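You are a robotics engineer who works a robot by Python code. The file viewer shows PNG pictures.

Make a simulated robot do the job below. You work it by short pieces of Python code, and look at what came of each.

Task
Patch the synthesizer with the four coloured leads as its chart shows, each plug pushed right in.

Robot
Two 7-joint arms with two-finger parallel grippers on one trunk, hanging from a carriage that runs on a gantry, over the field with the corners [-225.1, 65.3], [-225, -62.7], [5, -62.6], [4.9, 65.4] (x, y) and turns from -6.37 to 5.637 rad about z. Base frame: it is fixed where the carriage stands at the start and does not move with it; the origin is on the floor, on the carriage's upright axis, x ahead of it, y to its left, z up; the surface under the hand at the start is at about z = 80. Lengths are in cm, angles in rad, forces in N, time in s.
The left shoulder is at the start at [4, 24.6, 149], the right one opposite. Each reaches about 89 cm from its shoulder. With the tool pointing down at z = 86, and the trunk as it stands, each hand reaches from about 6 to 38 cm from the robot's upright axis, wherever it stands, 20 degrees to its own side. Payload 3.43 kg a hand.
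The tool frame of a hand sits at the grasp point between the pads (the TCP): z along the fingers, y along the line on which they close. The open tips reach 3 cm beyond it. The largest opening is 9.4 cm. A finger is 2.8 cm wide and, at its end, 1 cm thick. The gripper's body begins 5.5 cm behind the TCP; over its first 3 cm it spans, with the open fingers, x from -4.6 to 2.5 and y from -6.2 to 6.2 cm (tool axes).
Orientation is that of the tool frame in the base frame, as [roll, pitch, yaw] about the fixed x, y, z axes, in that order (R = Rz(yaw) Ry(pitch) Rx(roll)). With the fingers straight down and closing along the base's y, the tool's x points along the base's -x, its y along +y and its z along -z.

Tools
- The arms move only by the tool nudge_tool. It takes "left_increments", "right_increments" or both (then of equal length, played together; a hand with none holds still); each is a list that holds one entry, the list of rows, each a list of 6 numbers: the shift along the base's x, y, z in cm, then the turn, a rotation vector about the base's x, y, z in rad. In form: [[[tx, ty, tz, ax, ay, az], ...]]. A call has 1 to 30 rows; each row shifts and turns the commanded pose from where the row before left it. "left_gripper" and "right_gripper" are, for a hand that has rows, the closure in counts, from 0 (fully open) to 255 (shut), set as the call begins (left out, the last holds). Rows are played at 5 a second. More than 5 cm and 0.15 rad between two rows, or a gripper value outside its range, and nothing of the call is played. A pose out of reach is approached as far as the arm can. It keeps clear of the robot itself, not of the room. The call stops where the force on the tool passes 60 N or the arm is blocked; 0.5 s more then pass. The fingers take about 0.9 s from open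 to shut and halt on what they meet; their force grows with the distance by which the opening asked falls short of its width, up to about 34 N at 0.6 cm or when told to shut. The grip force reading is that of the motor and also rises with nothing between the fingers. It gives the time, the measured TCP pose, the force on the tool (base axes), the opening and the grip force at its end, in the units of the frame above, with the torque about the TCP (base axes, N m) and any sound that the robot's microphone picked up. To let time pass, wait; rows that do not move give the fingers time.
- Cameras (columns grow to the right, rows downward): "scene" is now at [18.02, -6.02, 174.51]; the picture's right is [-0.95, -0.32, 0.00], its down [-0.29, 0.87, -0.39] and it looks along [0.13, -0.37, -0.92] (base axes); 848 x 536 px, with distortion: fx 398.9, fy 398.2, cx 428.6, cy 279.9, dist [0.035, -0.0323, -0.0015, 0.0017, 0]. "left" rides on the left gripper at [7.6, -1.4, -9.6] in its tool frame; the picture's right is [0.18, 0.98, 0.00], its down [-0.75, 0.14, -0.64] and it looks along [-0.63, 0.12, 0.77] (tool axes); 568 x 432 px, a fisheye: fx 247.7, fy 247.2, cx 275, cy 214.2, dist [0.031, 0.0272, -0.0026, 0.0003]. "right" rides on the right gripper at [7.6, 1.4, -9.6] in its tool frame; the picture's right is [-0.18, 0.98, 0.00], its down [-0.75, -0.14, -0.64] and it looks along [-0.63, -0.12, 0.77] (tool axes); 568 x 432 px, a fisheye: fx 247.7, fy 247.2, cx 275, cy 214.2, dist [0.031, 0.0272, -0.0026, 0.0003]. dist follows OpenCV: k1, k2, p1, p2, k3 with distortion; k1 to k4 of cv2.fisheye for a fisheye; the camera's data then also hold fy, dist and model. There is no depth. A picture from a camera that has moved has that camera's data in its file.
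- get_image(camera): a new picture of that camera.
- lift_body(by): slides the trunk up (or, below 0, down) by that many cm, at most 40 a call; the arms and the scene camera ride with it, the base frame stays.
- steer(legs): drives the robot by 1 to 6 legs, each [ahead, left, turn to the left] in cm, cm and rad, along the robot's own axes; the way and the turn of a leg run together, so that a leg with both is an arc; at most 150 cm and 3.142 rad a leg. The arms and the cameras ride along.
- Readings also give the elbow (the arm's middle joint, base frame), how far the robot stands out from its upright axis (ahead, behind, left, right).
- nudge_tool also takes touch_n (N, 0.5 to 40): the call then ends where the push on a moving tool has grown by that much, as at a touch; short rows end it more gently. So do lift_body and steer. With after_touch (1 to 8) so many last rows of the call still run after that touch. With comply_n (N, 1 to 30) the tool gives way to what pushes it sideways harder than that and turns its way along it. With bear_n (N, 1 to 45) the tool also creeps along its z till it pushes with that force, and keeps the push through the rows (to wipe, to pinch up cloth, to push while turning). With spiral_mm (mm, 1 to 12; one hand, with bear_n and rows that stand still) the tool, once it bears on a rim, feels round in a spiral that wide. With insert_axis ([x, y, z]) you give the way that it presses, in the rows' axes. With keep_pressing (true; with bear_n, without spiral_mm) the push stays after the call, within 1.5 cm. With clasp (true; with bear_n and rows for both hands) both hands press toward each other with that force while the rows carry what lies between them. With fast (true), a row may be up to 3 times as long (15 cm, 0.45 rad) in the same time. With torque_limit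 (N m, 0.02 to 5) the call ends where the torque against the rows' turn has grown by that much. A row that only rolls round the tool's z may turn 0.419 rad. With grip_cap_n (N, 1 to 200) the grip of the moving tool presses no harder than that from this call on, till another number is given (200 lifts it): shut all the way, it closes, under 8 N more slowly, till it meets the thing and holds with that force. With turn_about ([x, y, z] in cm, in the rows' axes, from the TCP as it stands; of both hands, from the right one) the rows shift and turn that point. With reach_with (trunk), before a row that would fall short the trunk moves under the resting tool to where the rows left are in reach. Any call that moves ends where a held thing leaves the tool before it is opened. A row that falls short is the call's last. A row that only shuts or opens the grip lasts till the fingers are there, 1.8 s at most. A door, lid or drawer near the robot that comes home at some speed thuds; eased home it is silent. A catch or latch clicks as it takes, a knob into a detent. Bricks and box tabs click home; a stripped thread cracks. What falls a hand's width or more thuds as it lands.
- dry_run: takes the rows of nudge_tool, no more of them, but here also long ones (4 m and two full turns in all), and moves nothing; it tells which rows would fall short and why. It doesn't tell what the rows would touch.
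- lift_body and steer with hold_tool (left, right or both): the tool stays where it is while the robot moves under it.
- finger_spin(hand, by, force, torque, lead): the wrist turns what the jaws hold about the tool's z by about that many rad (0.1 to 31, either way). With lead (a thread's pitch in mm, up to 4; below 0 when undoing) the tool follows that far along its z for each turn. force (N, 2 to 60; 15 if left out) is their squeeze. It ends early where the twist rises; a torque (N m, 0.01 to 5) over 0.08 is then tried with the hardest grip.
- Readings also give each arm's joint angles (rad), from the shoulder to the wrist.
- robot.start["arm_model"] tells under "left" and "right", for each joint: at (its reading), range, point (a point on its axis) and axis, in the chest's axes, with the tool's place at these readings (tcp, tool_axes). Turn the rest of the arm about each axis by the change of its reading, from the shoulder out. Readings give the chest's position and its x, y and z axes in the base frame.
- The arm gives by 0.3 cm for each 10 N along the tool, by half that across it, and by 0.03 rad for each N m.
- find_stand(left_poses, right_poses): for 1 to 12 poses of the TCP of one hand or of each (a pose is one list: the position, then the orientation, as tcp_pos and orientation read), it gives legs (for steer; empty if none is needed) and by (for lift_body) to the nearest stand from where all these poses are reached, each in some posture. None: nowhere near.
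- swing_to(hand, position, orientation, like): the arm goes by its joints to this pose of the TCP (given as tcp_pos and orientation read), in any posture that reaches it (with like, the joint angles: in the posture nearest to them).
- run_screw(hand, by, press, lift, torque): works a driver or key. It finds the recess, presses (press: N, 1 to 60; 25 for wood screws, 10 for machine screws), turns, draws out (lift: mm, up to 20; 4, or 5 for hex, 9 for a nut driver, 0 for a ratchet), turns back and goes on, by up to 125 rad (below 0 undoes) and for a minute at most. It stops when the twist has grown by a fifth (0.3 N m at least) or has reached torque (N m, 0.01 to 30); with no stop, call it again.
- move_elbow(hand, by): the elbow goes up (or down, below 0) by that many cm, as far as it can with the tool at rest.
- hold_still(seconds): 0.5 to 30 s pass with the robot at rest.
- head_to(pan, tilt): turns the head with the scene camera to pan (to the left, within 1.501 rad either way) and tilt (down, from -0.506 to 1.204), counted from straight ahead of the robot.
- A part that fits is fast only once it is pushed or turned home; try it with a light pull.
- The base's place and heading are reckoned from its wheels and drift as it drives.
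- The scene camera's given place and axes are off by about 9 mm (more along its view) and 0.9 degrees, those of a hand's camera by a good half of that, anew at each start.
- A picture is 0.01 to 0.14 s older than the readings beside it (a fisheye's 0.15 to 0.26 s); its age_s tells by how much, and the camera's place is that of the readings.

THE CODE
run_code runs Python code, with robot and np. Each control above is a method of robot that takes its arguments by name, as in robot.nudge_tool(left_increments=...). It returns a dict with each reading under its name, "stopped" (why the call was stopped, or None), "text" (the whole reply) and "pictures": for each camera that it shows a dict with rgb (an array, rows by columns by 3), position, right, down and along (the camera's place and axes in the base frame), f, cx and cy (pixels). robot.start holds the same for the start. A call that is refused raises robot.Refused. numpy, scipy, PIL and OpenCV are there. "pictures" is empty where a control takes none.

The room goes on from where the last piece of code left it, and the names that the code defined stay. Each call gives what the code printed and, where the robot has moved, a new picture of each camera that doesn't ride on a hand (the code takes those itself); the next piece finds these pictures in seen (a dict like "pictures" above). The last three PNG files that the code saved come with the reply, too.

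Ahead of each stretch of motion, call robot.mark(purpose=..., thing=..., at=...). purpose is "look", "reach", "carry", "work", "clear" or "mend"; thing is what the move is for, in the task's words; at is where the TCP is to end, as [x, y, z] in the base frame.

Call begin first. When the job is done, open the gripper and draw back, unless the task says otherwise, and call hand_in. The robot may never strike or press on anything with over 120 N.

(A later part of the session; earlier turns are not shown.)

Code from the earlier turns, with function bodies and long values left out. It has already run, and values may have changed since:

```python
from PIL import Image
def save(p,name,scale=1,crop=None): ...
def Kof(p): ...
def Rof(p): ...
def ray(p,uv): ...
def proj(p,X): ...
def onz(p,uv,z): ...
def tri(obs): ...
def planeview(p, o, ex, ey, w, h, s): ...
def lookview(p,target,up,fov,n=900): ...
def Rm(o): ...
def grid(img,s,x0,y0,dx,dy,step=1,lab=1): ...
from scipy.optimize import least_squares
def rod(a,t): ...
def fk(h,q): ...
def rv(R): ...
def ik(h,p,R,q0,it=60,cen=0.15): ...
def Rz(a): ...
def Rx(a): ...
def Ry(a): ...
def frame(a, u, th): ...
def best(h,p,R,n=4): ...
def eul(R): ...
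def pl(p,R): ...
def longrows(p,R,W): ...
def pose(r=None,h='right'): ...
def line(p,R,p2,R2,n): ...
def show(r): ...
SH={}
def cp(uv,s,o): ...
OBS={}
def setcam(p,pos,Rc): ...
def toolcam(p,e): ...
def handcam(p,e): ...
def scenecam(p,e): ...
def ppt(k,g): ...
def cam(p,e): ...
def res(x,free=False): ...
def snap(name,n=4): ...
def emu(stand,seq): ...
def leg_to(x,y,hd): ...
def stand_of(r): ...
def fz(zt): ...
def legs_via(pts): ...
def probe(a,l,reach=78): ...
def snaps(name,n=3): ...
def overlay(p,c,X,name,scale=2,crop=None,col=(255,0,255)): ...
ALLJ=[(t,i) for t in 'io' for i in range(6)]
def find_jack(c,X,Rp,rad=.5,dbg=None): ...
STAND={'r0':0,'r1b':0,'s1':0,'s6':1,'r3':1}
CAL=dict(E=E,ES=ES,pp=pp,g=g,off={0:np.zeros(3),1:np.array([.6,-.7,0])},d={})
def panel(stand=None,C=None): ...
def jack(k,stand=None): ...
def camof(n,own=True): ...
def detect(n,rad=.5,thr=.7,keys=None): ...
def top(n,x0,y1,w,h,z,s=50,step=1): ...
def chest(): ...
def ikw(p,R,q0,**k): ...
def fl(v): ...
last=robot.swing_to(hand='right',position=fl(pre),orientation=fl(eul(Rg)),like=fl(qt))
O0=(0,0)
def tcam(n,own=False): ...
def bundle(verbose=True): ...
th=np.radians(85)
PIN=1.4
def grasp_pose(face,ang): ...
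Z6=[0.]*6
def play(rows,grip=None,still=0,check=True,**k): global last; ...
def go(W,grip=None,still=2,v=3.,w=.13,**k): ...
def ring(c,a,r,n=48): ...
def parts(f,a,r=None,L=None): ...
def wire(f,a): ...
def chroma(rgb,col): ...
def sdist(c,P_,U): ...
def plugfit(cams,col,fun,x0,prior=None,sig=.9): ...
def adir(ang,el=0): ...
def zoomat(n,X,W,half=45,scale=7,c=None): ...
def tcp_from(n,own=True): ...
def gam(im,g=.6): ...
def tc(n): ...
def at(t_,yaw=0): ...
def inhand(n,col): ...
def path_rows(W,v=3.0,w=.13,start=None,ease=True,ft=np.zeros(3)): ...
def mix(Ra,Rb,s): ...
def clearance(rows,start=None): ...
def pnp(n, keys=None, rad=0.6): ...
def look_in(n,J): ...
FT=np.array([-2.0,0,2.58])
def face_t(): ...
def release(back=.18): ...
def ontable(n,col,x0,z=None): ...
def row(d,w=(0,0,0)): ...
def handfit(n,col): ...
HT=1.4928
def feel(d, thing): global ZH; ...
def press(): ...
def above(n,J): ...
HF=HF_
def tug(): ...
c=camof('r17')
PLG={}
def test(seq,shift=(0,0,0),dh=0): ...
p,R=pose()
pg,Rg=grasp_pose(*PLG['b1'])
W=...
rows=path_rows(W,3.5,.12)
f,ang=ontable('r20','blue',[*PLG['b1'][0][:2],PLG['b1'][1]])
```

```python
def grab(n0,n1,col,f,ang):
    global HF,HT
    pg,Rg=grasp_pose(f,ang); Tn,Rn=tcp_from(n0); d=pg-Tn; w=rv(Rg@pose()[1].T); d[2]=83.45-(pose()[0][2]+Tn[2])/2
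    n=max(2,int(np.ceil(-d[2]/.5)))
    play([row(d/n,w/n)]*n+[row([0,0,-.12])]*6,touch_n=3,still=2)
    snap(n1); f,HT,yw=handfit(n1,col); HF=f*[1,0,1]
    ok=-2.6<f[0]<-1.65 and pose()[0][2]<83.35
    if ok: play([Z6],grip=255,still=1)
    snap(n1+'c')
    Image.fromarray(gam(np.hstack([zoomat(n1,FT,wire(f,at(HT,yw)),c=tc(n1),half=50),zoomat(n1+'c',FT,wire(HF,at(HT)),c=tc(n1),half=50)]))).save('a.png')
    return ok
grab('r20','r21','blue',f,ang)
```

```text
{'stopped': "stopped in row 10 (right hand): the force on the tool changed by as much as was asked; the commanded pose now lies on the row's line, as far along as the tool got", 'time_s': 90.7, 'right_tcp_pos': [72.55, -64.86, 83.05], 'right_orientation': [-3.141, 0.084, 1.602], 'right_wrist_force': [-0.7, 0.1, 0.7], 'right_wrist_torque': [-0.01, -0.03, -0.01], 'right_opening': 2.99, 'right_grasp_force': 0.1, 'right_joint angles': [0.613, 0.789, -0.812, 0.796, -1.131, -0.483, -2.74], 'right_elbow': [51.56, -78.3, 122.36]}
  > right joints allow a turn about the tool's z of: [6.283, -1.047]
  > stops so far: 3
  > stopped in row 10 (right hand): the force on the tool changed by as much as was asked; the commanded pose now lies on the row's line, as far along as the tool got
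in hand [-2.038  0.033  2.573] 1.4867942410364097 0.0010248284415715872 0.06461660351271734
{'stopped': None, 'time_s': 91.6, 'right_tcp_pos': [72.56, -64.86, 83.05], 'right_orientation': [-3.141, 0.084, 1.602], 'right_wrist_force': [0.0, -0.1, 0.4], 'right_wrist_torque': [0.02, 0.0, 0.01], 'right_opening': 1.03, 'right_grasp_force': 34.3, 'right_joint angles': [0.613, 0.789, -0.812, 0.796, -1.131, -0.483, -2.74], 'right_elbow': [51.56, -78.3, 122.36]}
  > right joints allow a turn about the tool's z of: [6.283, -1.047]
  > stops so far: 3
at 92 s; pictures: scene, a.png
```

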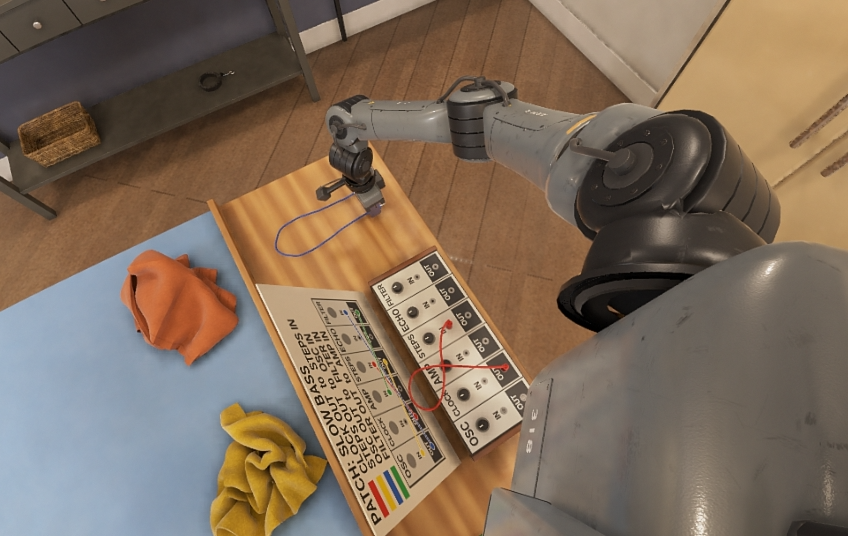

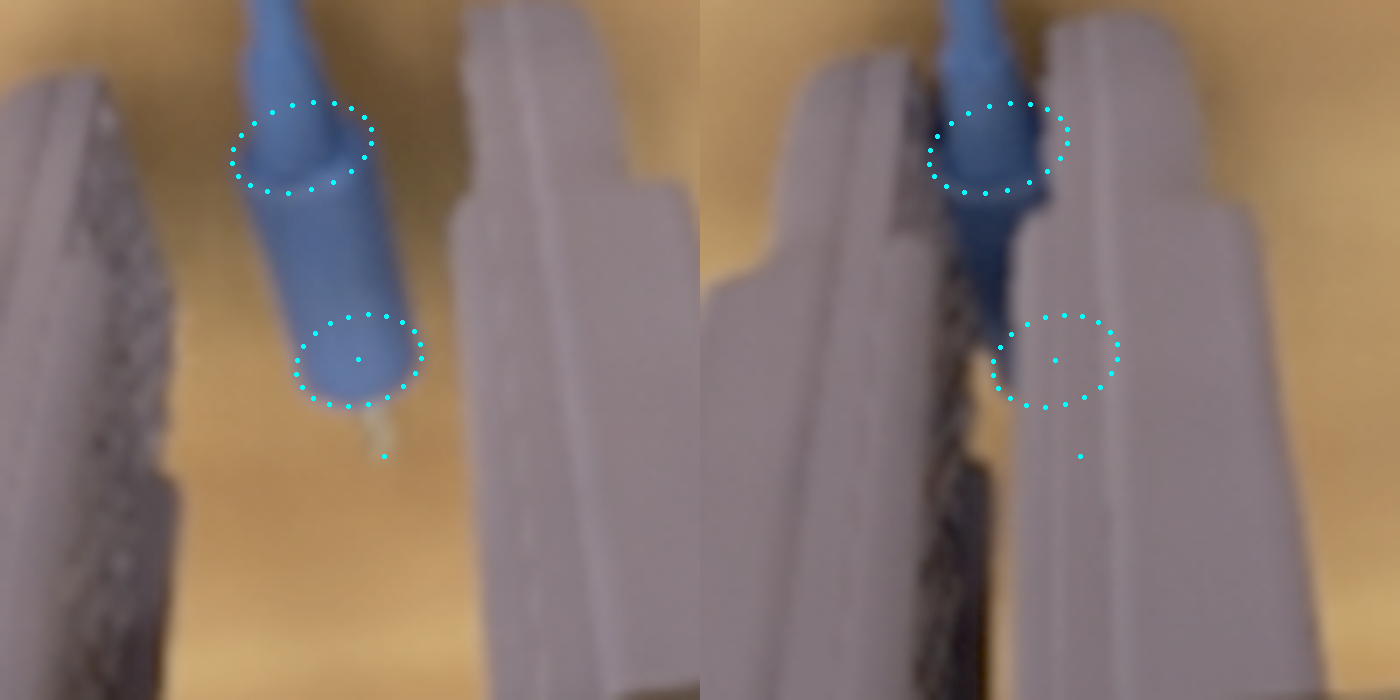

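```python
Ri=frame([0,0,-1],[0,-1,0],HT); J=jack('fi'); Rg=pose()[1]; print(J)
W=[([70.5,-66.5,86],mix(Rg,Ri,.15)),([61,-65.5,90.5],mix(Rg,Ri,.6)),(J+[2.5,-.5,5.3],mix(Rg,Ri,.97)),(J+[0,0,PIN+.9],Ri)]
rows=path_rows(W,2.5,.11,ft=HF); print(len(rows),clearance(rows))
robot.mark(purpose='carry',thing='blue plug to FILTER IN',at=fl(J-Ri@HF))
play(rows,still=2)
NB=[('i',0),('i',1),('i',2),('i',4),('o',0),('o',2),('o',3),('o',4)]; SK=NB
look_in('22',J); overlay(SH['r22'],camof('r22'),[jack(k) for k in ALLJ]+[jack(('b',6)),jack(('b',5)),jack(('b',4))],'b.png',2.5); Image.fromarray(above('22',J)).save('c.png')
```

```text
[ 49.375 -64.487  85.518]
17 [12.7, 13.2, 13.0, 12.5, 11.9, 11.2, 10.0, 8.8, 7.7, 6.7, 5.8, 5.3, 5.3, 4.7, 3.8, 1.9, 0.9]
{'stopped': None, 'time_s': 95.5, 'right_tcp_pos': [49.08, -66.77, 90.02], 'right_orientation': [3.118, -1.478, 1.594], 'right_wrist_force': [-0.2, 0.5, 0.3], 'right_wrist_torque': [0.01, -0.01, 0.02], 'right_opening': 1.03, 'right_grasp_force': 34.1, 'right_joint angles': [-0.606, 0.916, -0.351, 1.414, 0.068, 1.025, -2.649], 'right_elbow': [35.52, -98.99, 122.51]}
  > right joints allow a turn about the tool's z of: [6.283, -1.047]
  > stops so far: 3
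r22 i0 0.96(0.02,0.04) i1 0.96(0.05,0.03) i2 0.96(0.08,0.05) i4 0.96(0.03,0.06) o0 0.51(0.04,0.05) o2 0.94(0.05,0.06) o3 0.88(0.02,0.07) o4 0.34(0.39,-0.07)
(array([-0.029,  0.052, -0.054,  0.   ,  0.   ,  0.   ]), np.float64(0.21619709696716427))
face - jack [-0.253  0.096  2.244] jack in tool [-4.281  0.251  2.687] axis [ 0.001 -0.01  -1.   ]
s22 i0 0.82(-0.02,-0.00) i1 0.97(-0.01,0.00) i2 0.97(0.02,-0.01) i4 0.97(0.03,-0.01) o0 0.41(0.02,0.04) o2 0.96(-0.01,-0.00) o3 0.97(-0.01,0.01) o4 0.93(0.01,0.00)
(array([ 0.001,  0.004,  0.03 , -0.   ,  0.   , -0.   ]), np.float64(0.11414827823892892))
at 96 s; pictures: scene, a.png, b.png, c.png
```

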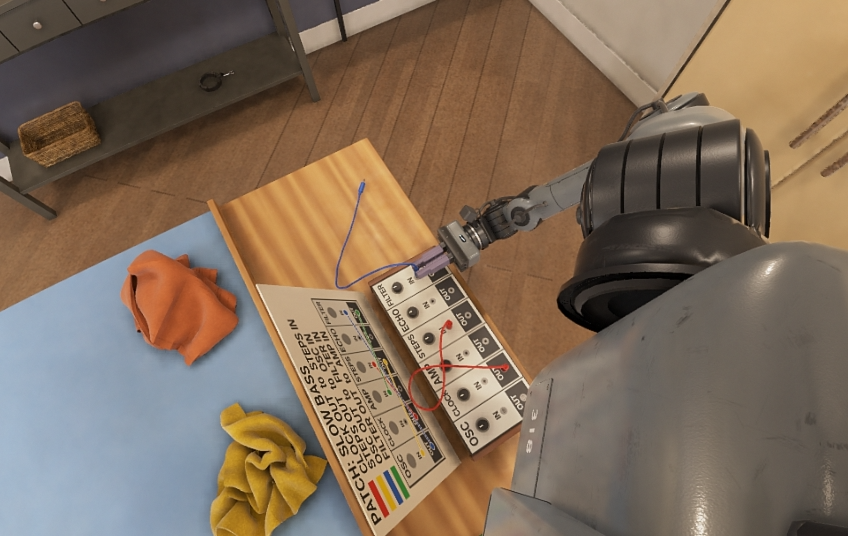

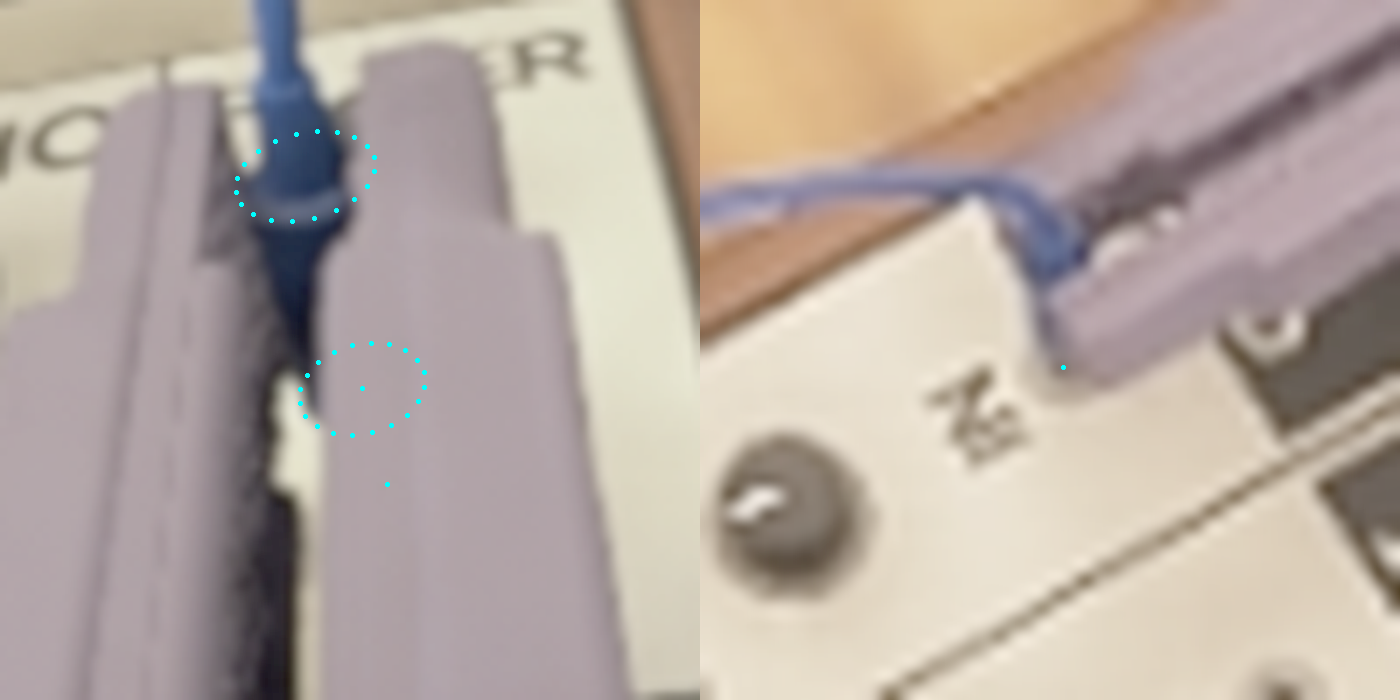

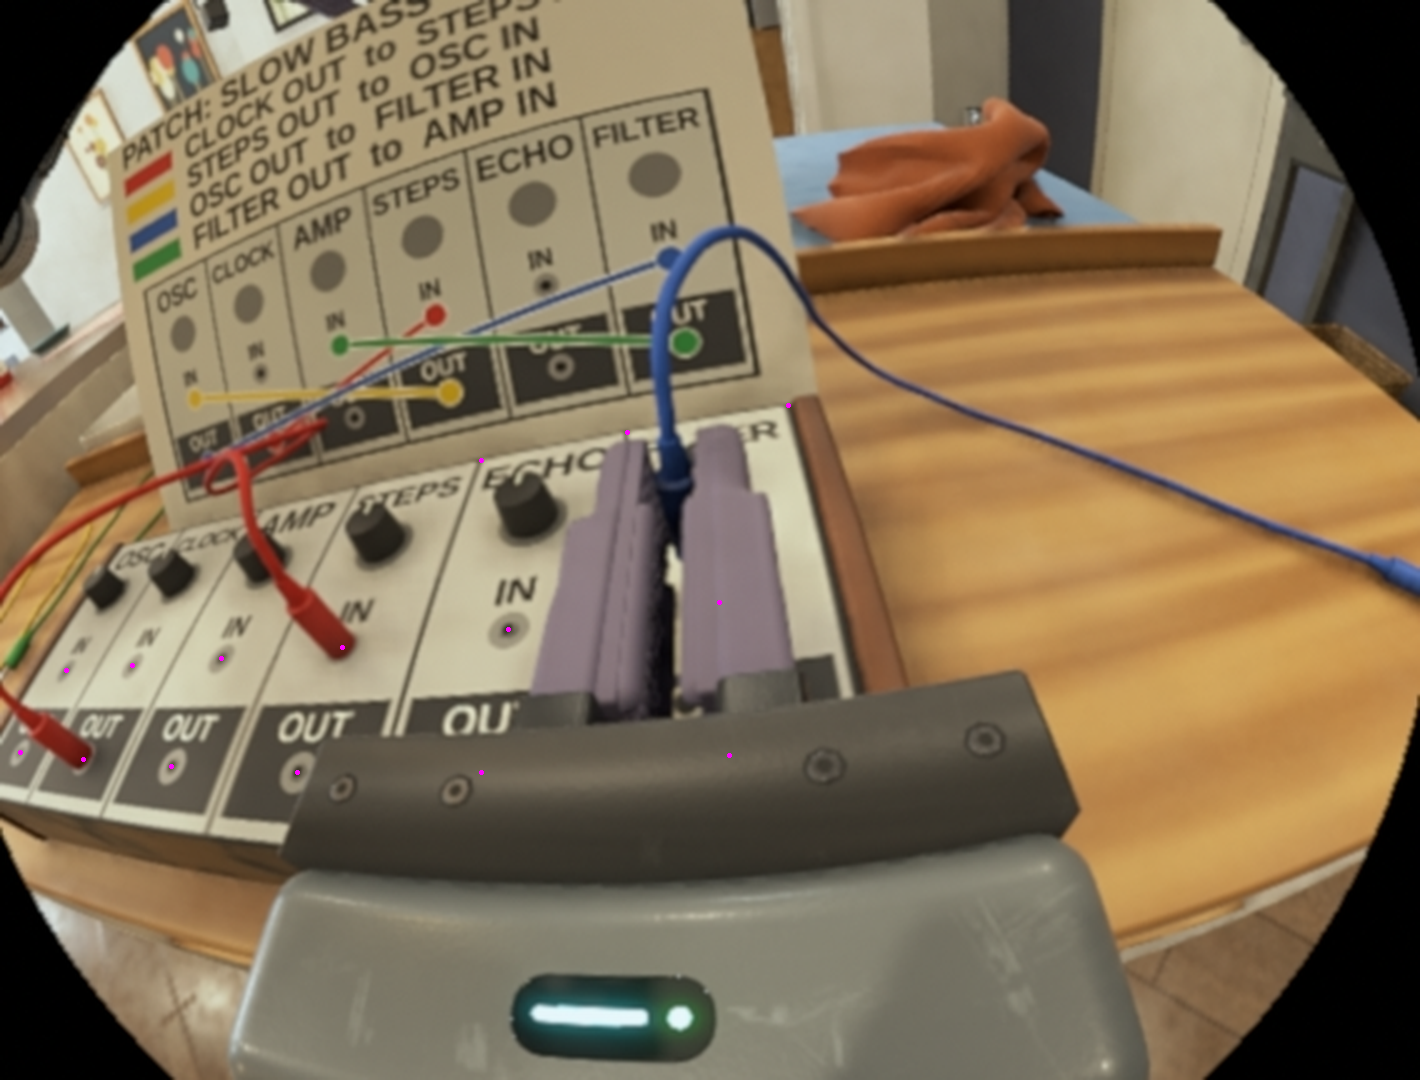

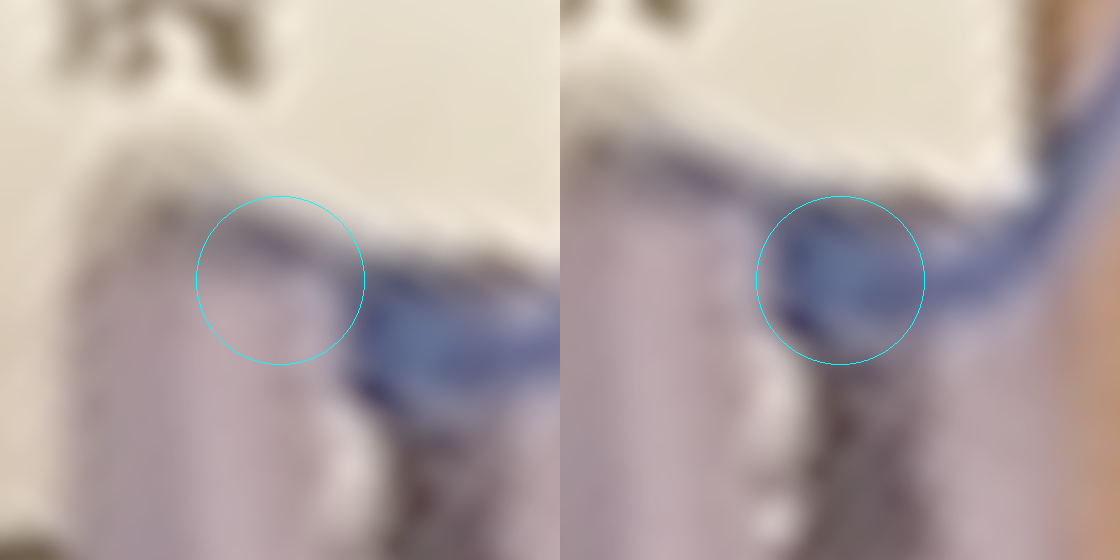

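```python
def insert(n,J,thing,extra=(0,0,0)):
    global ZH
    Tn,Rn=tcp_from('r'+n); d=Tn+Rn@HF-J+extra; p,R=pose(); ZH=p[2]-d[2]; print('home z',ZH)
    robot.mark(purpose='work',thing=thing,at=fl(p-d))
    h=d[2]-PIN-.3
    play([row([-d[0]/2,-d[1]/2,-h/2])]*2+[row([0,0,-.18])]*7,touch_n=10); g_=pose()[0][2]-ZH; print('left to go',g_)
    if g_>1.05: return None
    n_=int(np.ceil((g_+.6)/.15)); play([row([0,0,-.15])]*n_,touch_n=18,still=2); print('left to go',pose()[0][2]-ZH)
    if 'snap' not in last['text']: return None
    return tug()
def tug():
    fz_=last['right_wrist_force'][2]
    if fz_>4:
        play([row([0,0,(fz_/32+.07)/2])]*2,still=3); fz_=last['right_wrist_force'][2]
    for i in range(3):
        if fz_<-2: break
        play([row([0,0,(fz_+4.5)/45])],still=3); fz_=last['right_wrist_force'][2]
    print('pull',fz_,'z-home',pose()[0][2]-ZH); return fz_
fz_=insert('22',J,'blue plug into FILTER IN')
look_in('23',J)
```

```text
home z 87.7764634719718
{'stopped': None, 'time_s': 97.6, 'right_tcp_pos': [49.42, -66.81, 88.5], 'right_orientation': [3.141, -1.485, 1.571], 'right_wrist_force': [-0.2, 0.1, 3.0], 'right_wrist_torque': [0.1, 0.03, 0.02], 'right_opening': 1.03, 'right_grasp_force': 33.9, 'right_joint angles': [-0.536, 0.887, -0.401, 1.33, 0.052, 1.066, -2.665], 'right_elbow': [35.69, -97.91, 121.31]}
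  > right joints allow a turn about the tool's z of: [6.283, -1.222]
  > stops so far: 3
left to go 0.7235365280282053
{'stopped': "stopped in row 10 (right hand): the force on the tool changed by as much as was asked; the commanded pose now lies on the row's line, as far along as the tool got", 'time_s': 100.2, 'right_tcp_pos': [49.41, -66.89, 87.74], 'right_orientation': [3.116, -1.5, 1.605], 'right_wrist_force': [0.9, -0.2, -0.5], 'right_wrist_torque': [-0.02, -0.04, -0.03], 'right_opening': 1.03, 'right_grasp_force': 33.7, 'right_joint angles': [-0.497, 0.867, -0.429, 1.278, 0.049, 1.107, -2.674], 'right_elbow': [35.62, -97.2, 120.5]}
  > right joints allow a turn about the tool's z of: [6.283, -1.222]
  > heard: snap
  > stops so far: 3
  > stopped in row 10 (right hand): the force on the tool changed by as much as was asked; the commanded pose now lies on the row's line, as far along as the tool got
left to go -0.03646347197179978
{'stopped': None, 'time_s': 101.1, 'right_tcp_pos': [49.41, -66.88, 87.75], 'right_orientation': [-3.131, -1.498, 1.568], 'right_wrist_force': [1.2, 0.1, -4.5], 'right_wrist_torque': [-0.09, 0.0, 0.04], 'right_opening': 1.03, 'right_grasp_force': 34.0, 'right_joint angles': [-0.497, 0.871, -0.431, 1.279, 0.047, 1.103, -2.672], 'right_elbow': [35.57, -97.4, 120.53]}
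  > right joints allow a turn about the tool's z of: [6.283, -1.222]
  > stops so far: 3
pull -4.5 z-home -0.02646347197179466
r23 i0 0.93(0.01,0.04) i1 0.95(0.03,0.01) i2 0.95(0.07,0.01) i4 0.96(0.05,-0.00) o2 0.90(0.07,0.01) o3 0.95(0.07,-0.00) o4 0.38(0.46,0.19)
(array([-0.05 , -0.013, -0.01 , -0.001,  0.   , -0.001]), np.float64(0.11377031340279586))
face - jack [-0.004  0.034 -0.007] jack in tool [-2.034  0.004  2.539] axis [-0.001  0.011 -1.   ]
at 101 s; pictures: scene, a.png
```

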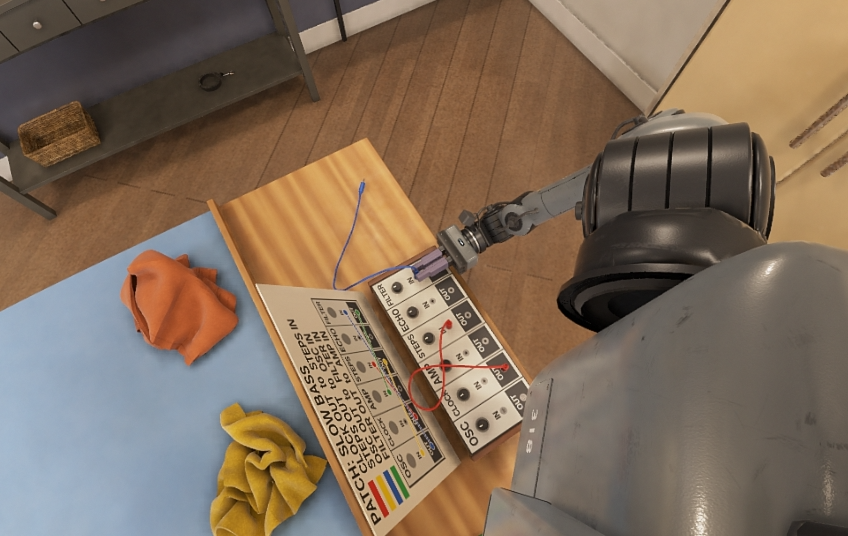

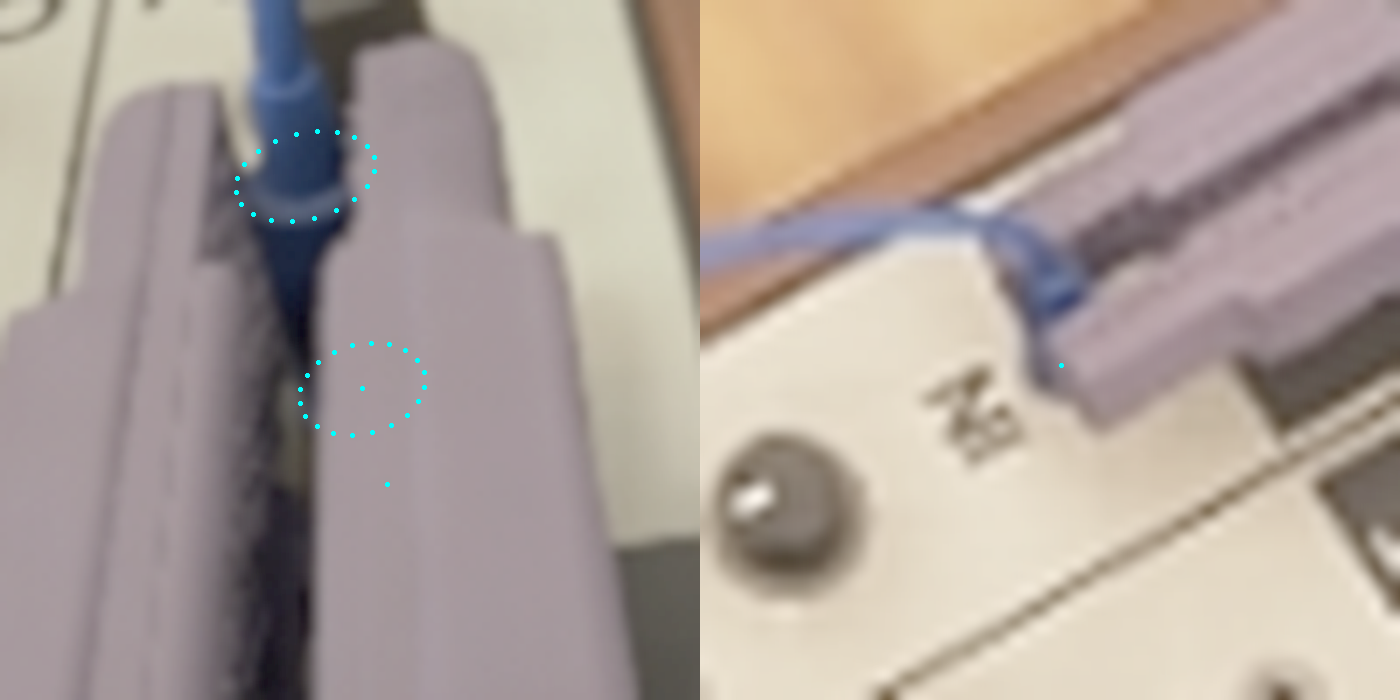

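```python
print('bottle',tri([(camof('r17'),cp((85,340),2.5,O0)),(camof('r8'),cp((28,373),2.5,O0))]),onz(camof('r17'),[cp((85,340),2.5,O0)],90),onz(camof('r17'),[cp((135,295),2.5,O0)],90))
Image.fromarray(np.hstack([lookview(camof(n),[-30,-30,100],[0,0,1],.9,550) for n in ('r17','r8','r22')])).save('a.png')
Rv=frame([0,-1,0],[0,0,1],th); Rh=frame([0,0,-1],[0,-1,0],th)
def A(*a): return np.array(a,float)
def dr(W,shift=(0,0,0),dh=0,tag=''):
    c_,_=chest(); W=[(Rz(-dh)@(A(*p)-shift-c_)+c_,Rz(-dh)@R) for p,R in W]
    p,R=pose(); W=[(p+[0,-5,6],R)]+W
    try: t=robot.dry_run(right_increments=[longrows(p,R,W)])['text']
    except Exception as e: t=str(e)
    print(tag,shift,dh,t[:200].replace('right hand would fall short','')); return 'every row' in t
def pk(f,ang): p,R=grasp_pose(f,ang); return [(p+[0,0,8],R),(p,R),(p+[0,0,10],R)]
def ins(k): p=jack(k)-Rh@FT; return [(p+[0,0,6],Rh),(p,Rh),(p+[0,-4,6],Rh)]
for xr in (35,20,10):
    W=[((xr,-76,97),Rv)]+pk(*PLG['y1'])+[((12,-70,96),Rv)]+ins('oi')+[((15,-74,97),Rv)]+pk(PLG['y2'][0],-.5)+[((15,-70,97),Rv)]+ins('so')
    dr(W,tag=xr)
```

```text
bottle (array([-82.894,  -2.97 ,  92.934]), [0.08457650888556556, 0.08457650888557158]) [[-127.763   29.48    90.   ]] [[-159.677   79.204   90.   ]]
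35 (0, 0, 0) 0 : row 3, 4, 5, 6, 7, 8, 9, 10, 11, 12, 13, 14, 15, 16, 17 (row 3: joint 4, 5 at its end (1 is at the shoulder); short by 35.0 cm and 0.175 rad; another posture of the arm re
20 (0, 0, 0) 0 : row 2, 3, 4, 5, 6, 7, 10, 11, 12, 13, 14, 15 (row 2: joint 4 at its end (1 is at the shoulder); short by 5.3 cm and 0.279 rad; another posture of the arm reaches the last 
10 (0, 0, 0) 0 : row 2, 3, 4, 5, 6, 7, 10, 11, 12, 13, 14, 15 (row 2: joint 7 at its end (1 is at the shoulder); short by 13.8 cm and 0.559 rad; another posture of the arm reaches the last
at 101 s; pictures: scene, a.png
```

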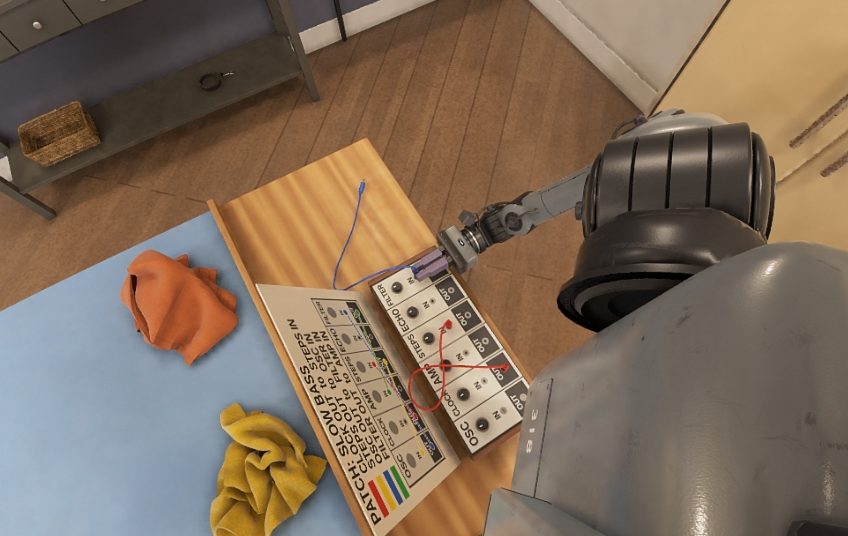

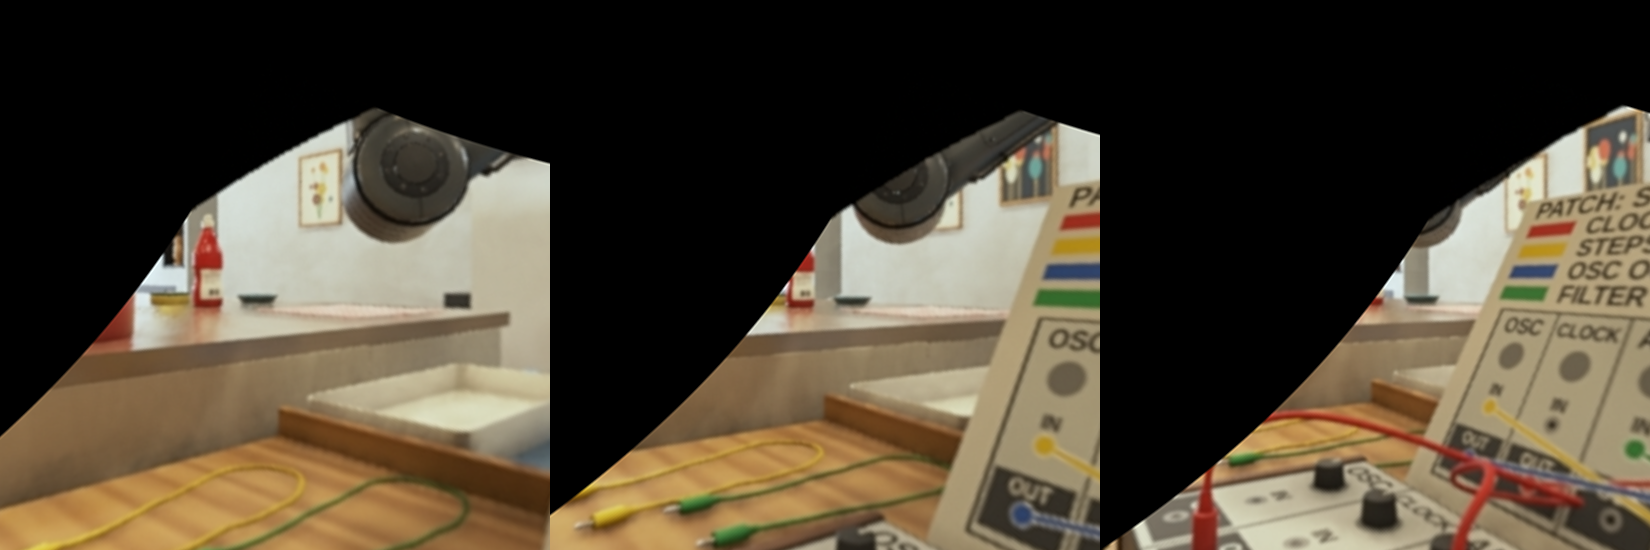

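```python
WY=pk(*PLG['y1'])+ins('oi')+pk(PLG['y2'][0]+[2,2,0],-.6)+ins('so')
WG=pk(*PLG['g1'])+ins('ai')+pk(PLG['g2'][0]+[2,2,0],-.6)+ins('fo')
def dr(W,shift=(0,0,0),dh=0,tag='',pre=None):
    c_,_=chest(); W=[(Rz(-dh)@(A(*p)-shift-c_)+c_,Rz(-dh)@R) for p,R in W]
    p,R=pose(); W=([(p+[0,-5,6],R)] if pre is None else pre)+W
    try: t=robot.dry_run(right_increments=[longrows(p,R,W)])['text']
    except Exception as e: t=str(e)
    print(tag,shift,dh,t.replace('right hand would fall short','').replace(' (1 is at the shoulder)','').split('; an')[0][:150]); return 'every row' in t
for sh,dh in [((-25,0,0),0),((-30,0,0),0),((-35,0,0),0),((-20,0,0),-.3),((-25,0,0),-.3),((-30,0,0),-.3),((-20,0,0),-.6),((-25,0,0),-.6),((-30,0,-6),0),((-30,0,-10),-.2),((-35,0,-10),0)]:
    dr(WY,sh,dh,'Y'); dr(WG,sh,dh,'G')
```

```text
Y (-25, 0, 0) 0 : row 8 (row 8: joint 5, 7 at its end; short by 3.3 cm and 0.192 rad
G (-25, 0, 0) 0 : row 11, 12, 13 (row 11: the arm is stretched; short by 0.4 cm and 0.017 rad; the last pose is in reach with the trunk moved by -15.0 cm; with reach_
Y (-30, 0, 0) 0 every row is in reach
G (-30, 0, 0) 0 : row 11, 12, 13 (row 11: the arm is stretched; short by 3.2 cm and 0.105 rad; the last pose is in reach with the trunk moved by -20.0 cm; with reach_
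Y (-35, 0, 0) 0 : row 12, 13 (row 12: the arm is stretched; short by 2.9 cm and 0.0 rad
G (-35, 0, 0) 0 : row 11, 12, 13 (row 11: the arm is stretched; short by 6.5 cm and 0.192 rad; the last pose is in reach with the trunk moved by -20.0 cm; with reach_
Y (-20, 0, 0) -0.3 every row is in reach
G (-20, 0, 0) -0.3 : row 12, 13 (row 12: the arm is stretched; short by 4.9 cm and 0.0 rad; the last pose is in reach with the trunk moved by -10.0 cm; with reach_with t
Y (-25, 0, 0) -0.3 every row is in reach
G (-25, 0, 0) -0.3 : row 11, 12, 13 (row 11: the arm is stretched; short by 2.5 cm and 0.07 rad; the last pose is in reach with the trunk moved by -20.0 cm; with reach_w
Y (-30, 0, 0) -0.3 : row 12 (row 12: the arm is stretched; short by 1.7 cm and 0.0 rad
G (-30, 0, 0) -0.3 : row 11, 12, 13 (row 11: the arm is stretched; short by 5.8 cm and 0.175 rad; the last pose is in reach with the trunk moved by -15.0 cm; with reach_
Y (-20, 0, 0) -0.6 every row is in reach
G (-20, 0, 0) -0.6 : row 11, 12, 13 (row 11: the arm is stretched; short by 3.1 cm and 0.087 rad; the last pose is in reach with the trunk moved by -20.0 cm; with reach_
Y (-25, 0, 0) -0.6 : row 5, 12 (row 5: joint 5, 7 at its end; short by 23.6 cm and 1.449 rad
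G (-25, 0, 0) -0.6 : row 11, 12, 13 (row 11: the arm is stretched; short by 6.4 cm and 0.192 rad; the last pose is in reach with the trunk moved by -20.0 cm; with reach_
Y (-30, 0, -6) 0 : row 2, 4, 5, 6, 7, 8, 10, 11, 12, 13 (row 2: joint 4, 7 at its end; short by 5.4 cm and 0.279 rad
G (-30, 0, -6) 0 : row 11, 12, 13 (row 11: the arm is stretched; short by 0.4 cm and 0.017 rad; the last pose is in reach with the trunk moved by -15.0 cm; with reach_
Y (-30, 0, -10) -0.2 : row 2, 3, 4, 5, 6, 7, 8, 10, 11, 12, 13 (row 2: joint 4 at its end; short by 10.5 cm and 0.541 rad
G (-30, 0, -10) -0.2 : row 12, 13 (row 12: the arm is stretched; short by 5.6 cm and 0.0 rad; the last pose is in reach with the trunk moved by -15.0 cm; with reach_with t
Y (-35, 0, -10) 0 : row 2, 3, 4, 5, 6, 7, 8, 10, 11, 12, 13 (row 2: joint 4 at its end; short by 8.1 cm and 0.506 rad
G (-35, 0, -10) 0 : row 8, 11, 12, 13 (row 8: joint 4 at its end; short by 10.2 cm and 0.471 rad; the last pose is in reach with the trunk moved by -10.0 cm; with reach
at 101 s; pictures: scene
```

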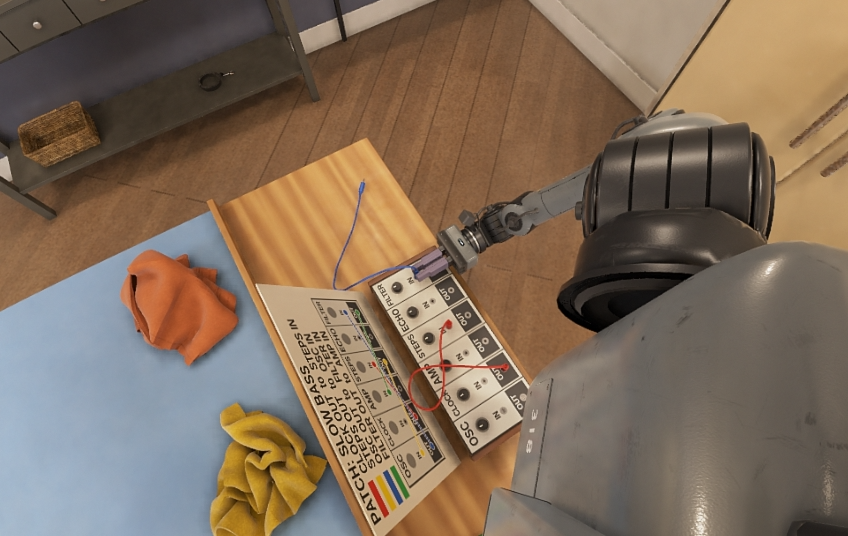

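```python
release(.09)
# end where the drive will bring the hand over the yellow plug
c_,_=chest(); sh=A(-22,0,0); dh=-.3
pt=A(-3,-76,99); Rt=mix(Rv,Rh,.25)
pb=Rz(-dh)@(pt-sh-c_)+c_; Rb=Rz(-dh)@Rt; print(pb)
p,R=pose()
W=[(p+[0,-2.8,.9],R),(p+[-3,-8,5],R),(pb,Rb)]
rows=path_rows(W,3.,.12); print(len(rows),clearance(rows))
ok=dr(WY,sh,dh,'Y',pre=W); dr(WG[:9],sh,dh,'G',pre=W)
if ok:
    robot.mark(purpose='reach',thing='yellow lead, first plug',at=fl(grasp_pose(*PLG['y1'])[0]))
    play(rows)
    robot.mark(purpose='look',thing='the way behind the left shoulder',at=fl(pose()[0]))
    last=robot.head_to(pan=1.5,tilt=0.15)
```

```text
{'stopped': None, 'time_s': 102.9, 'right_tcp_pos': [49.41, -66.88, 87.75], 'right_orientation': [-3.134, -1.498, 1.571], 'right_wrist_force': [0.0, 0.2, 0.1], 'right_wrist_torque': [0.01, 0.0, -0.03], 'right_opening': 2.94, 'right_grasp_force': 0.1, 'right_joint angles': [-0.499, 0.871, -0.431, 1.281, 0.047, 1.101, -2.672], 'right_elbow': [35.57, -97.4, 120.53]}
  > right joints allow a turn about the tool's z of: [6.283, -1.222]
  > stops so far: 3
[ 23.601 -70.94   99.   ]
15 [0.6, 1.8, 3.7, 5.2, 5.8, 6.5, 7.1, 7.7, 8.2, 8.7, 9.1, 9.5, 9.7, 9.9, 9.9]
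Y [-22.   0.   0.] -0.3 : row 3, 4, 5 (row 3: joint 4, 7 at its end; short by 2.7 cm and 0.14 rad
G [-22.   0.   0.] -0.3 : row 3, 4 (row 3: joint 4, 7 at its end; short by 2.7 cm and 0.14 rad
at 103 s; pictures: scene
```

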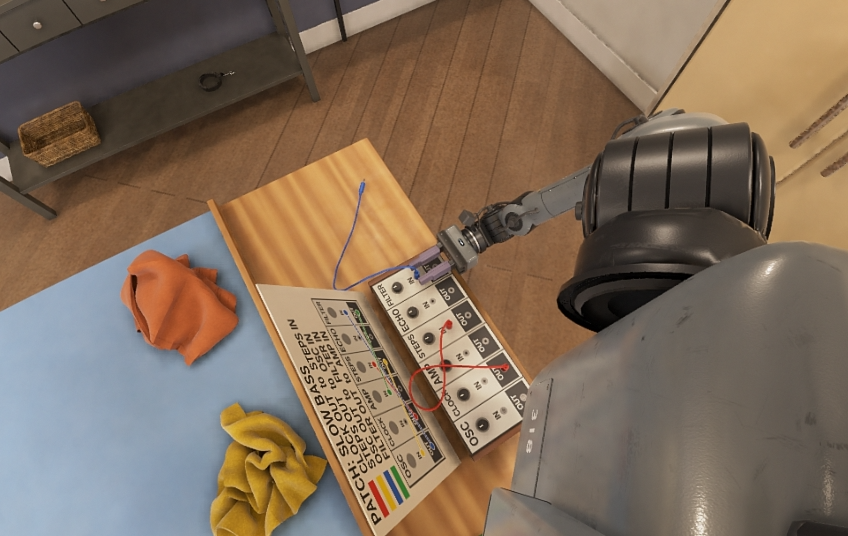

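```python
p,R=pose()
W=[(p+[0,-2.8,.9],R),(p+[0,-6,6],R)]
ok=dr(WY,sh,dh,'Y',pre=W); dr(WG[:9],sh,dh,'G',pre=W)
go(W,still=0,v=2.5)
robot.mark(purpose='look',thing='the way behind the left shoulder',at=fl(pose()[0]))
last=robot.head_to(pan=1.5,tilt=0.15)
```

```text
Y [-22.   0.   0.] -0.3 every row is in reach
G [-22.   0.   0.] -0.3 every row is in reach
{'stopped': None, 'time_s': 104.3, 'right_tcp_pos': [49.49, -73.02, 93.8], 'right_orientation': [-3.131, -1.493, 1.568], 'right_wrist_force': [0.4, 0.5, 0.2], 'right_wrist_torque': [-0.01, 0.03, -0.02], 'right_opening': 2.94, 'right_grasp_force': 0.1, 'right_joint angles': [-0.831, 0.983, -0.185, 1.461, 0.161, 1.136, -2.559], 'right_elbow': [34.7, -101.81, 126.72]}
  > right joints allow a turn about the tool's z of: [6.283, -1.047]
  > stops so far: 3
at 107 s; pictures: scene
```

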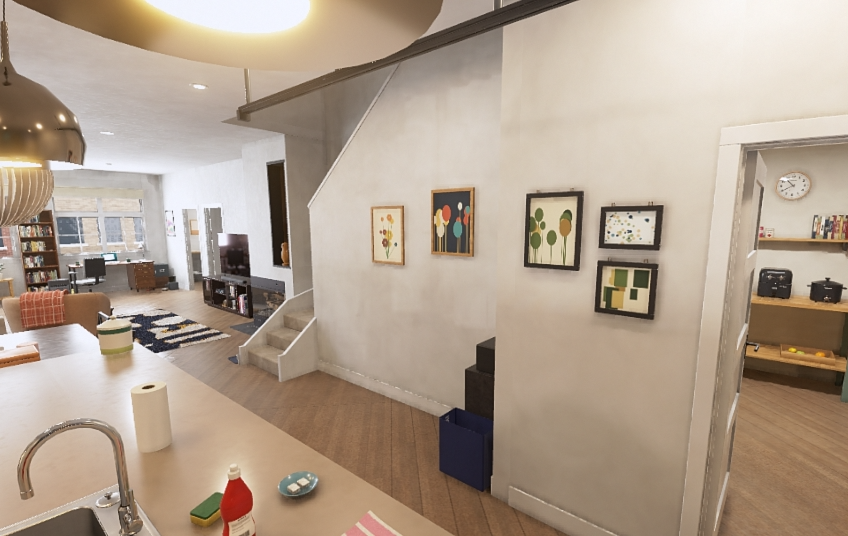

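```python
SL=seen['scene']
for z in (190,198): print(onz(SL,[(300,70),(441,5),(400,50),(150,52),(50,12)],z))
robot.mark(purpose='reach',thing='yellow lead, first plug',at=fl(grasp_pose(*PLG['y1'])[0]))
last=robot.head_to(pan=-0.8,tilt=1.2)
lg=legs_via([(-17.5,-58.5,.46)]); print(lg)
last=robot.steer(legs=lg); print(last['text'])
cur=2; CAL['off'][2]=CAL['off'][1].copy()
snap('r24'); snaps('s24'); overlay(SH['r24'],camof('r24'),[jack(k) for k in ALLJ],'b.png',2.5)
```

```text
[[-23.403 -16.933 190.   ]
 [ -7.162 -17.593 190.   ]
 [-13.658 -14.4   190.   ]
 [-29.124 -26.721 190.   ]
 [-26.328 -33.312 190.   ]]
[[-43.54   -3.422 198.   ]
 [-17.35   -4.486 198.   ]
 [-27.825   0.662 198.   ]
 [-52.764 -19.206 198.   ]
 [-48.256 -29.833 198.   ]]
[[-18.748673687106443, 12.284704353642868, -0.301]]
time_s: 111.7
left_tcp_pos: [11.96, -10.84, 115.01]
left_orientation: [3.139, 0.789, -2.688]
left_wrist_force: [0.7, 0.9, -0.3]
left_wrist_torque: [-0.01, 0.0, 0.02]
left_opening: 9.41
left_grasp_force: 0.0
left_joint angles: [-0.003, -0.138, 0.073, 2.311, 0.613, -1.496, -0.764]
left_elbow: [-20.73, -37.35, 108.46]
right_tcp_pos: [20.54, -85.85, 93.61]
right_orientation: [-3.136, -1.504, 1.272]
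right_wrist_force: [-0.3, -0.4, 0.5]
right_wrist_torque: [0.0, 0.02, 0.01]
right_opening: 2.94
right_grasp_force: 0.1
right_joint angles: [-0.819, 0.977, -0.19, 1.45, 0.159, 1.148, -2.559]
right_elbow: [-1.96, -109.12, 126.63]
trunk travel left (down, up): [-57.3, 20.8]
robot x, y, heading: [-18.05, -58.24, 0.459]
stands out: [51.0, 16.4, 35.8, 61.9]
chest position: [-17.85, -58.53, 141.99]
chest axes: [[0.8962, 0.4436, -0.0002], [-0.4436, 0.8962, 0.0001], [0.0002, 0.0, 1.0]]
head pan, tilt: [-0.799, 1.199]
stops so far: 3
at 112 s; pictures: scene, b.png
```

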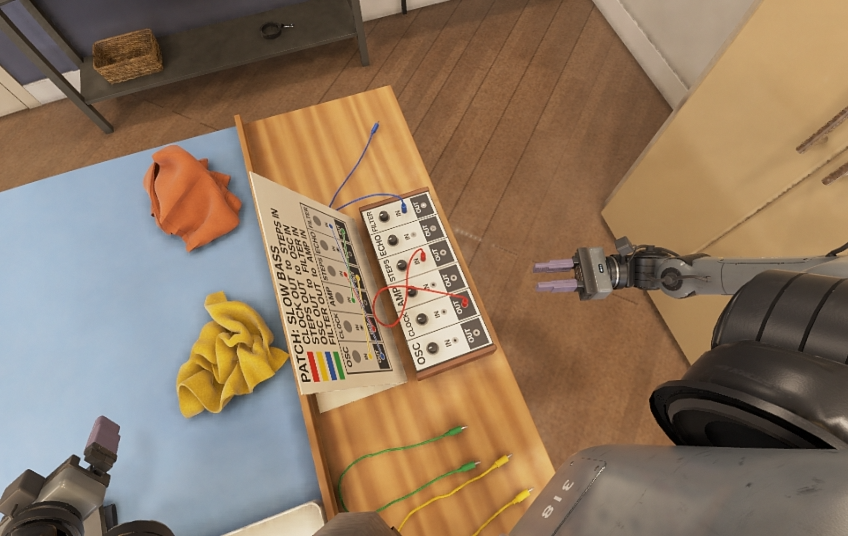

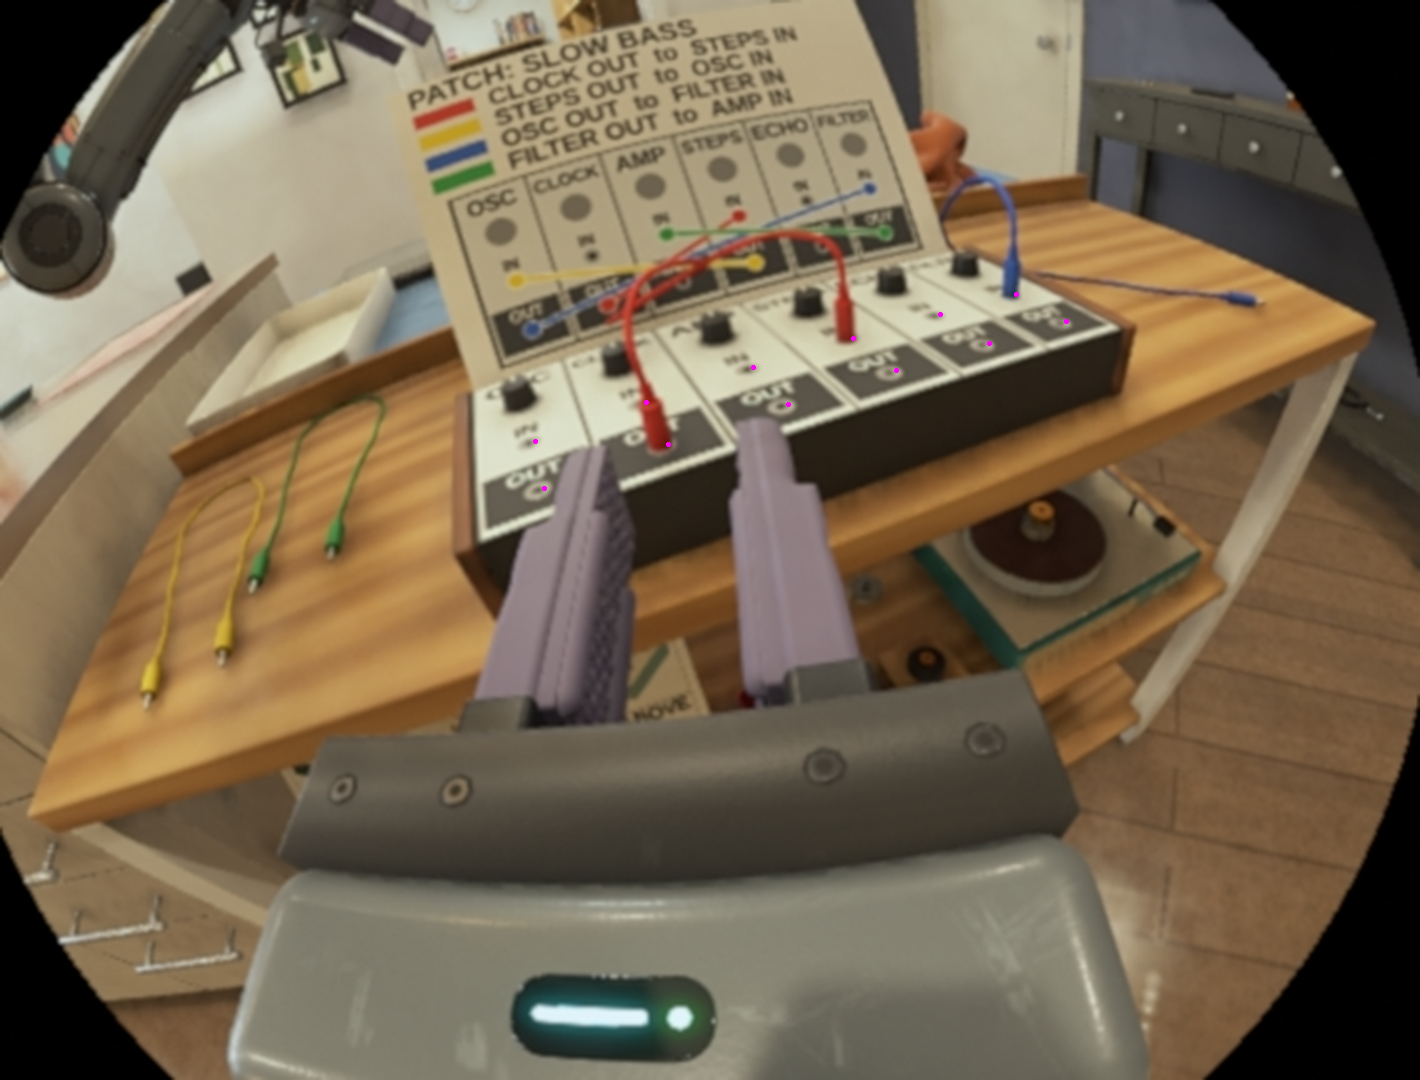

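```python
def restand(names,keys):
    for it in range(2):
        O={}
        for n in names:
            STAND[n]=cur; OBS[n]={}; detect(n,.9,.8,keys); O[n]=OBS.pop(n)
        def r_(o):
            CAL['off'][cur]=o
            return np.concatenate([(proj(camof(n),[jack(k) for k in O[n]])-np.array(list(O[n].values()))).ravel() for n in names if O[n]])
        s=least_squares(r_,CAL['off'][cur].copy(),loss='soft_l1',x_scale=[1,1,.02]); CAL['off'][cur]=s.x
    print('off',s.x,np.abs(s.fun).max())
restand(['r24','s24'],[('i',0),('i',2),('i',4),('o',0),('o',2),('o',3),('o',4),('o',5)])
for k in ('y1','y2','g1','g2'):
    PLG[k]=ontable('s24','',[PLG[k][0][0]-.3,PLG[k][0][1],PLG[k][1]])
Image.fromarray(top('s24',-22,-48,28,24,80.6,35)).save('b.png')
p,R=pose(); pg,Rg=grasp_pose(*PLG['y1'])
W=[([5,-77,95],mix(R,Rg,.55)),(pg+[1.5,-1.5,7.5],mix(R,Rg,.95)),(pg+[0,0,2.5],Rg)]
rows=path_rows(W,3.2,.12); print(len(rows),clearance(rows))
WY=pk(*PLG['y1'])[1:]+ins('oi')+pk(PLG['y2'][0]+[2,2,0],-.6)+ins('so')
dr(WY,pre=W)
```

```text
r24 i0 0.95(-0.36,0.05) i2 0.96(-0.40,0.03) i4 0.94(-0.53,0.00) o0 0.93(-0.33,0.06) o2 0.80(-0.40,0.05) o3 0.63(-0.47,0.02) o4 0.53(-0.51,0.03) o5 0.41(-0.29,-0.28)
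s24 i0 0.98(-0.01,-0.04) i2 0.98(0.01,-0.08) i4 0.94(0.02,-0.06) o0 0.96(-0.01,-0.06) o2 0.96(-0.00,-0.07) o3 0.95(-0.01,-0.06) o4 0.80(-0.02,-0.07) o5 0.84(-0.02,-0.07)
r24 i0 0.95(-0.09,0.04) i2 0.95(-0.13,0.02) i4 0.94(-0.26,-0.02) o0 0.92(-0.07,0.05) o2 0.80(-0.14,0.04) o3 0.63(-0.21,-0.00) o4 0.53(-0.25,-0.01) o5 0.41(-0.05,-0.34)
s24 i0 0.98(0.26,-0.05) i2 0.98(0.27,-0.09) i4 0.94(0.28,-0.09) o0 0.96(0.25,-0.06) o2 0.95(0.26,-0.09) o3 0.94(0.26,-0.09) o4 0.80(0.25,-0.10) o5 0.84(0.24,-0.11)
off [-0.219 -0.117  0.003] 1.346557126730488
plug [ -8.04  -66.451   0.231] 0.10689169082078359
plug [-15.003 -67.844   0.21 ] 0.10880507153185236
plug [ -0.131 -60.071   0.01 ] 0.08212870584928172
plug [ -7.123 -60.102   0.006] 0.07382673517912795
16 [12.2, 11.7, 11.2, 10.5, 9.9, 9.5, 8.9, 8.9, 9.4, 10.6, 12.3, 14.2, 15.6, 15.7, 14.9, 14.4]
 (0, 0, 0) 0 every row is in reach
at 112 s; pictures: scene, b.png
```

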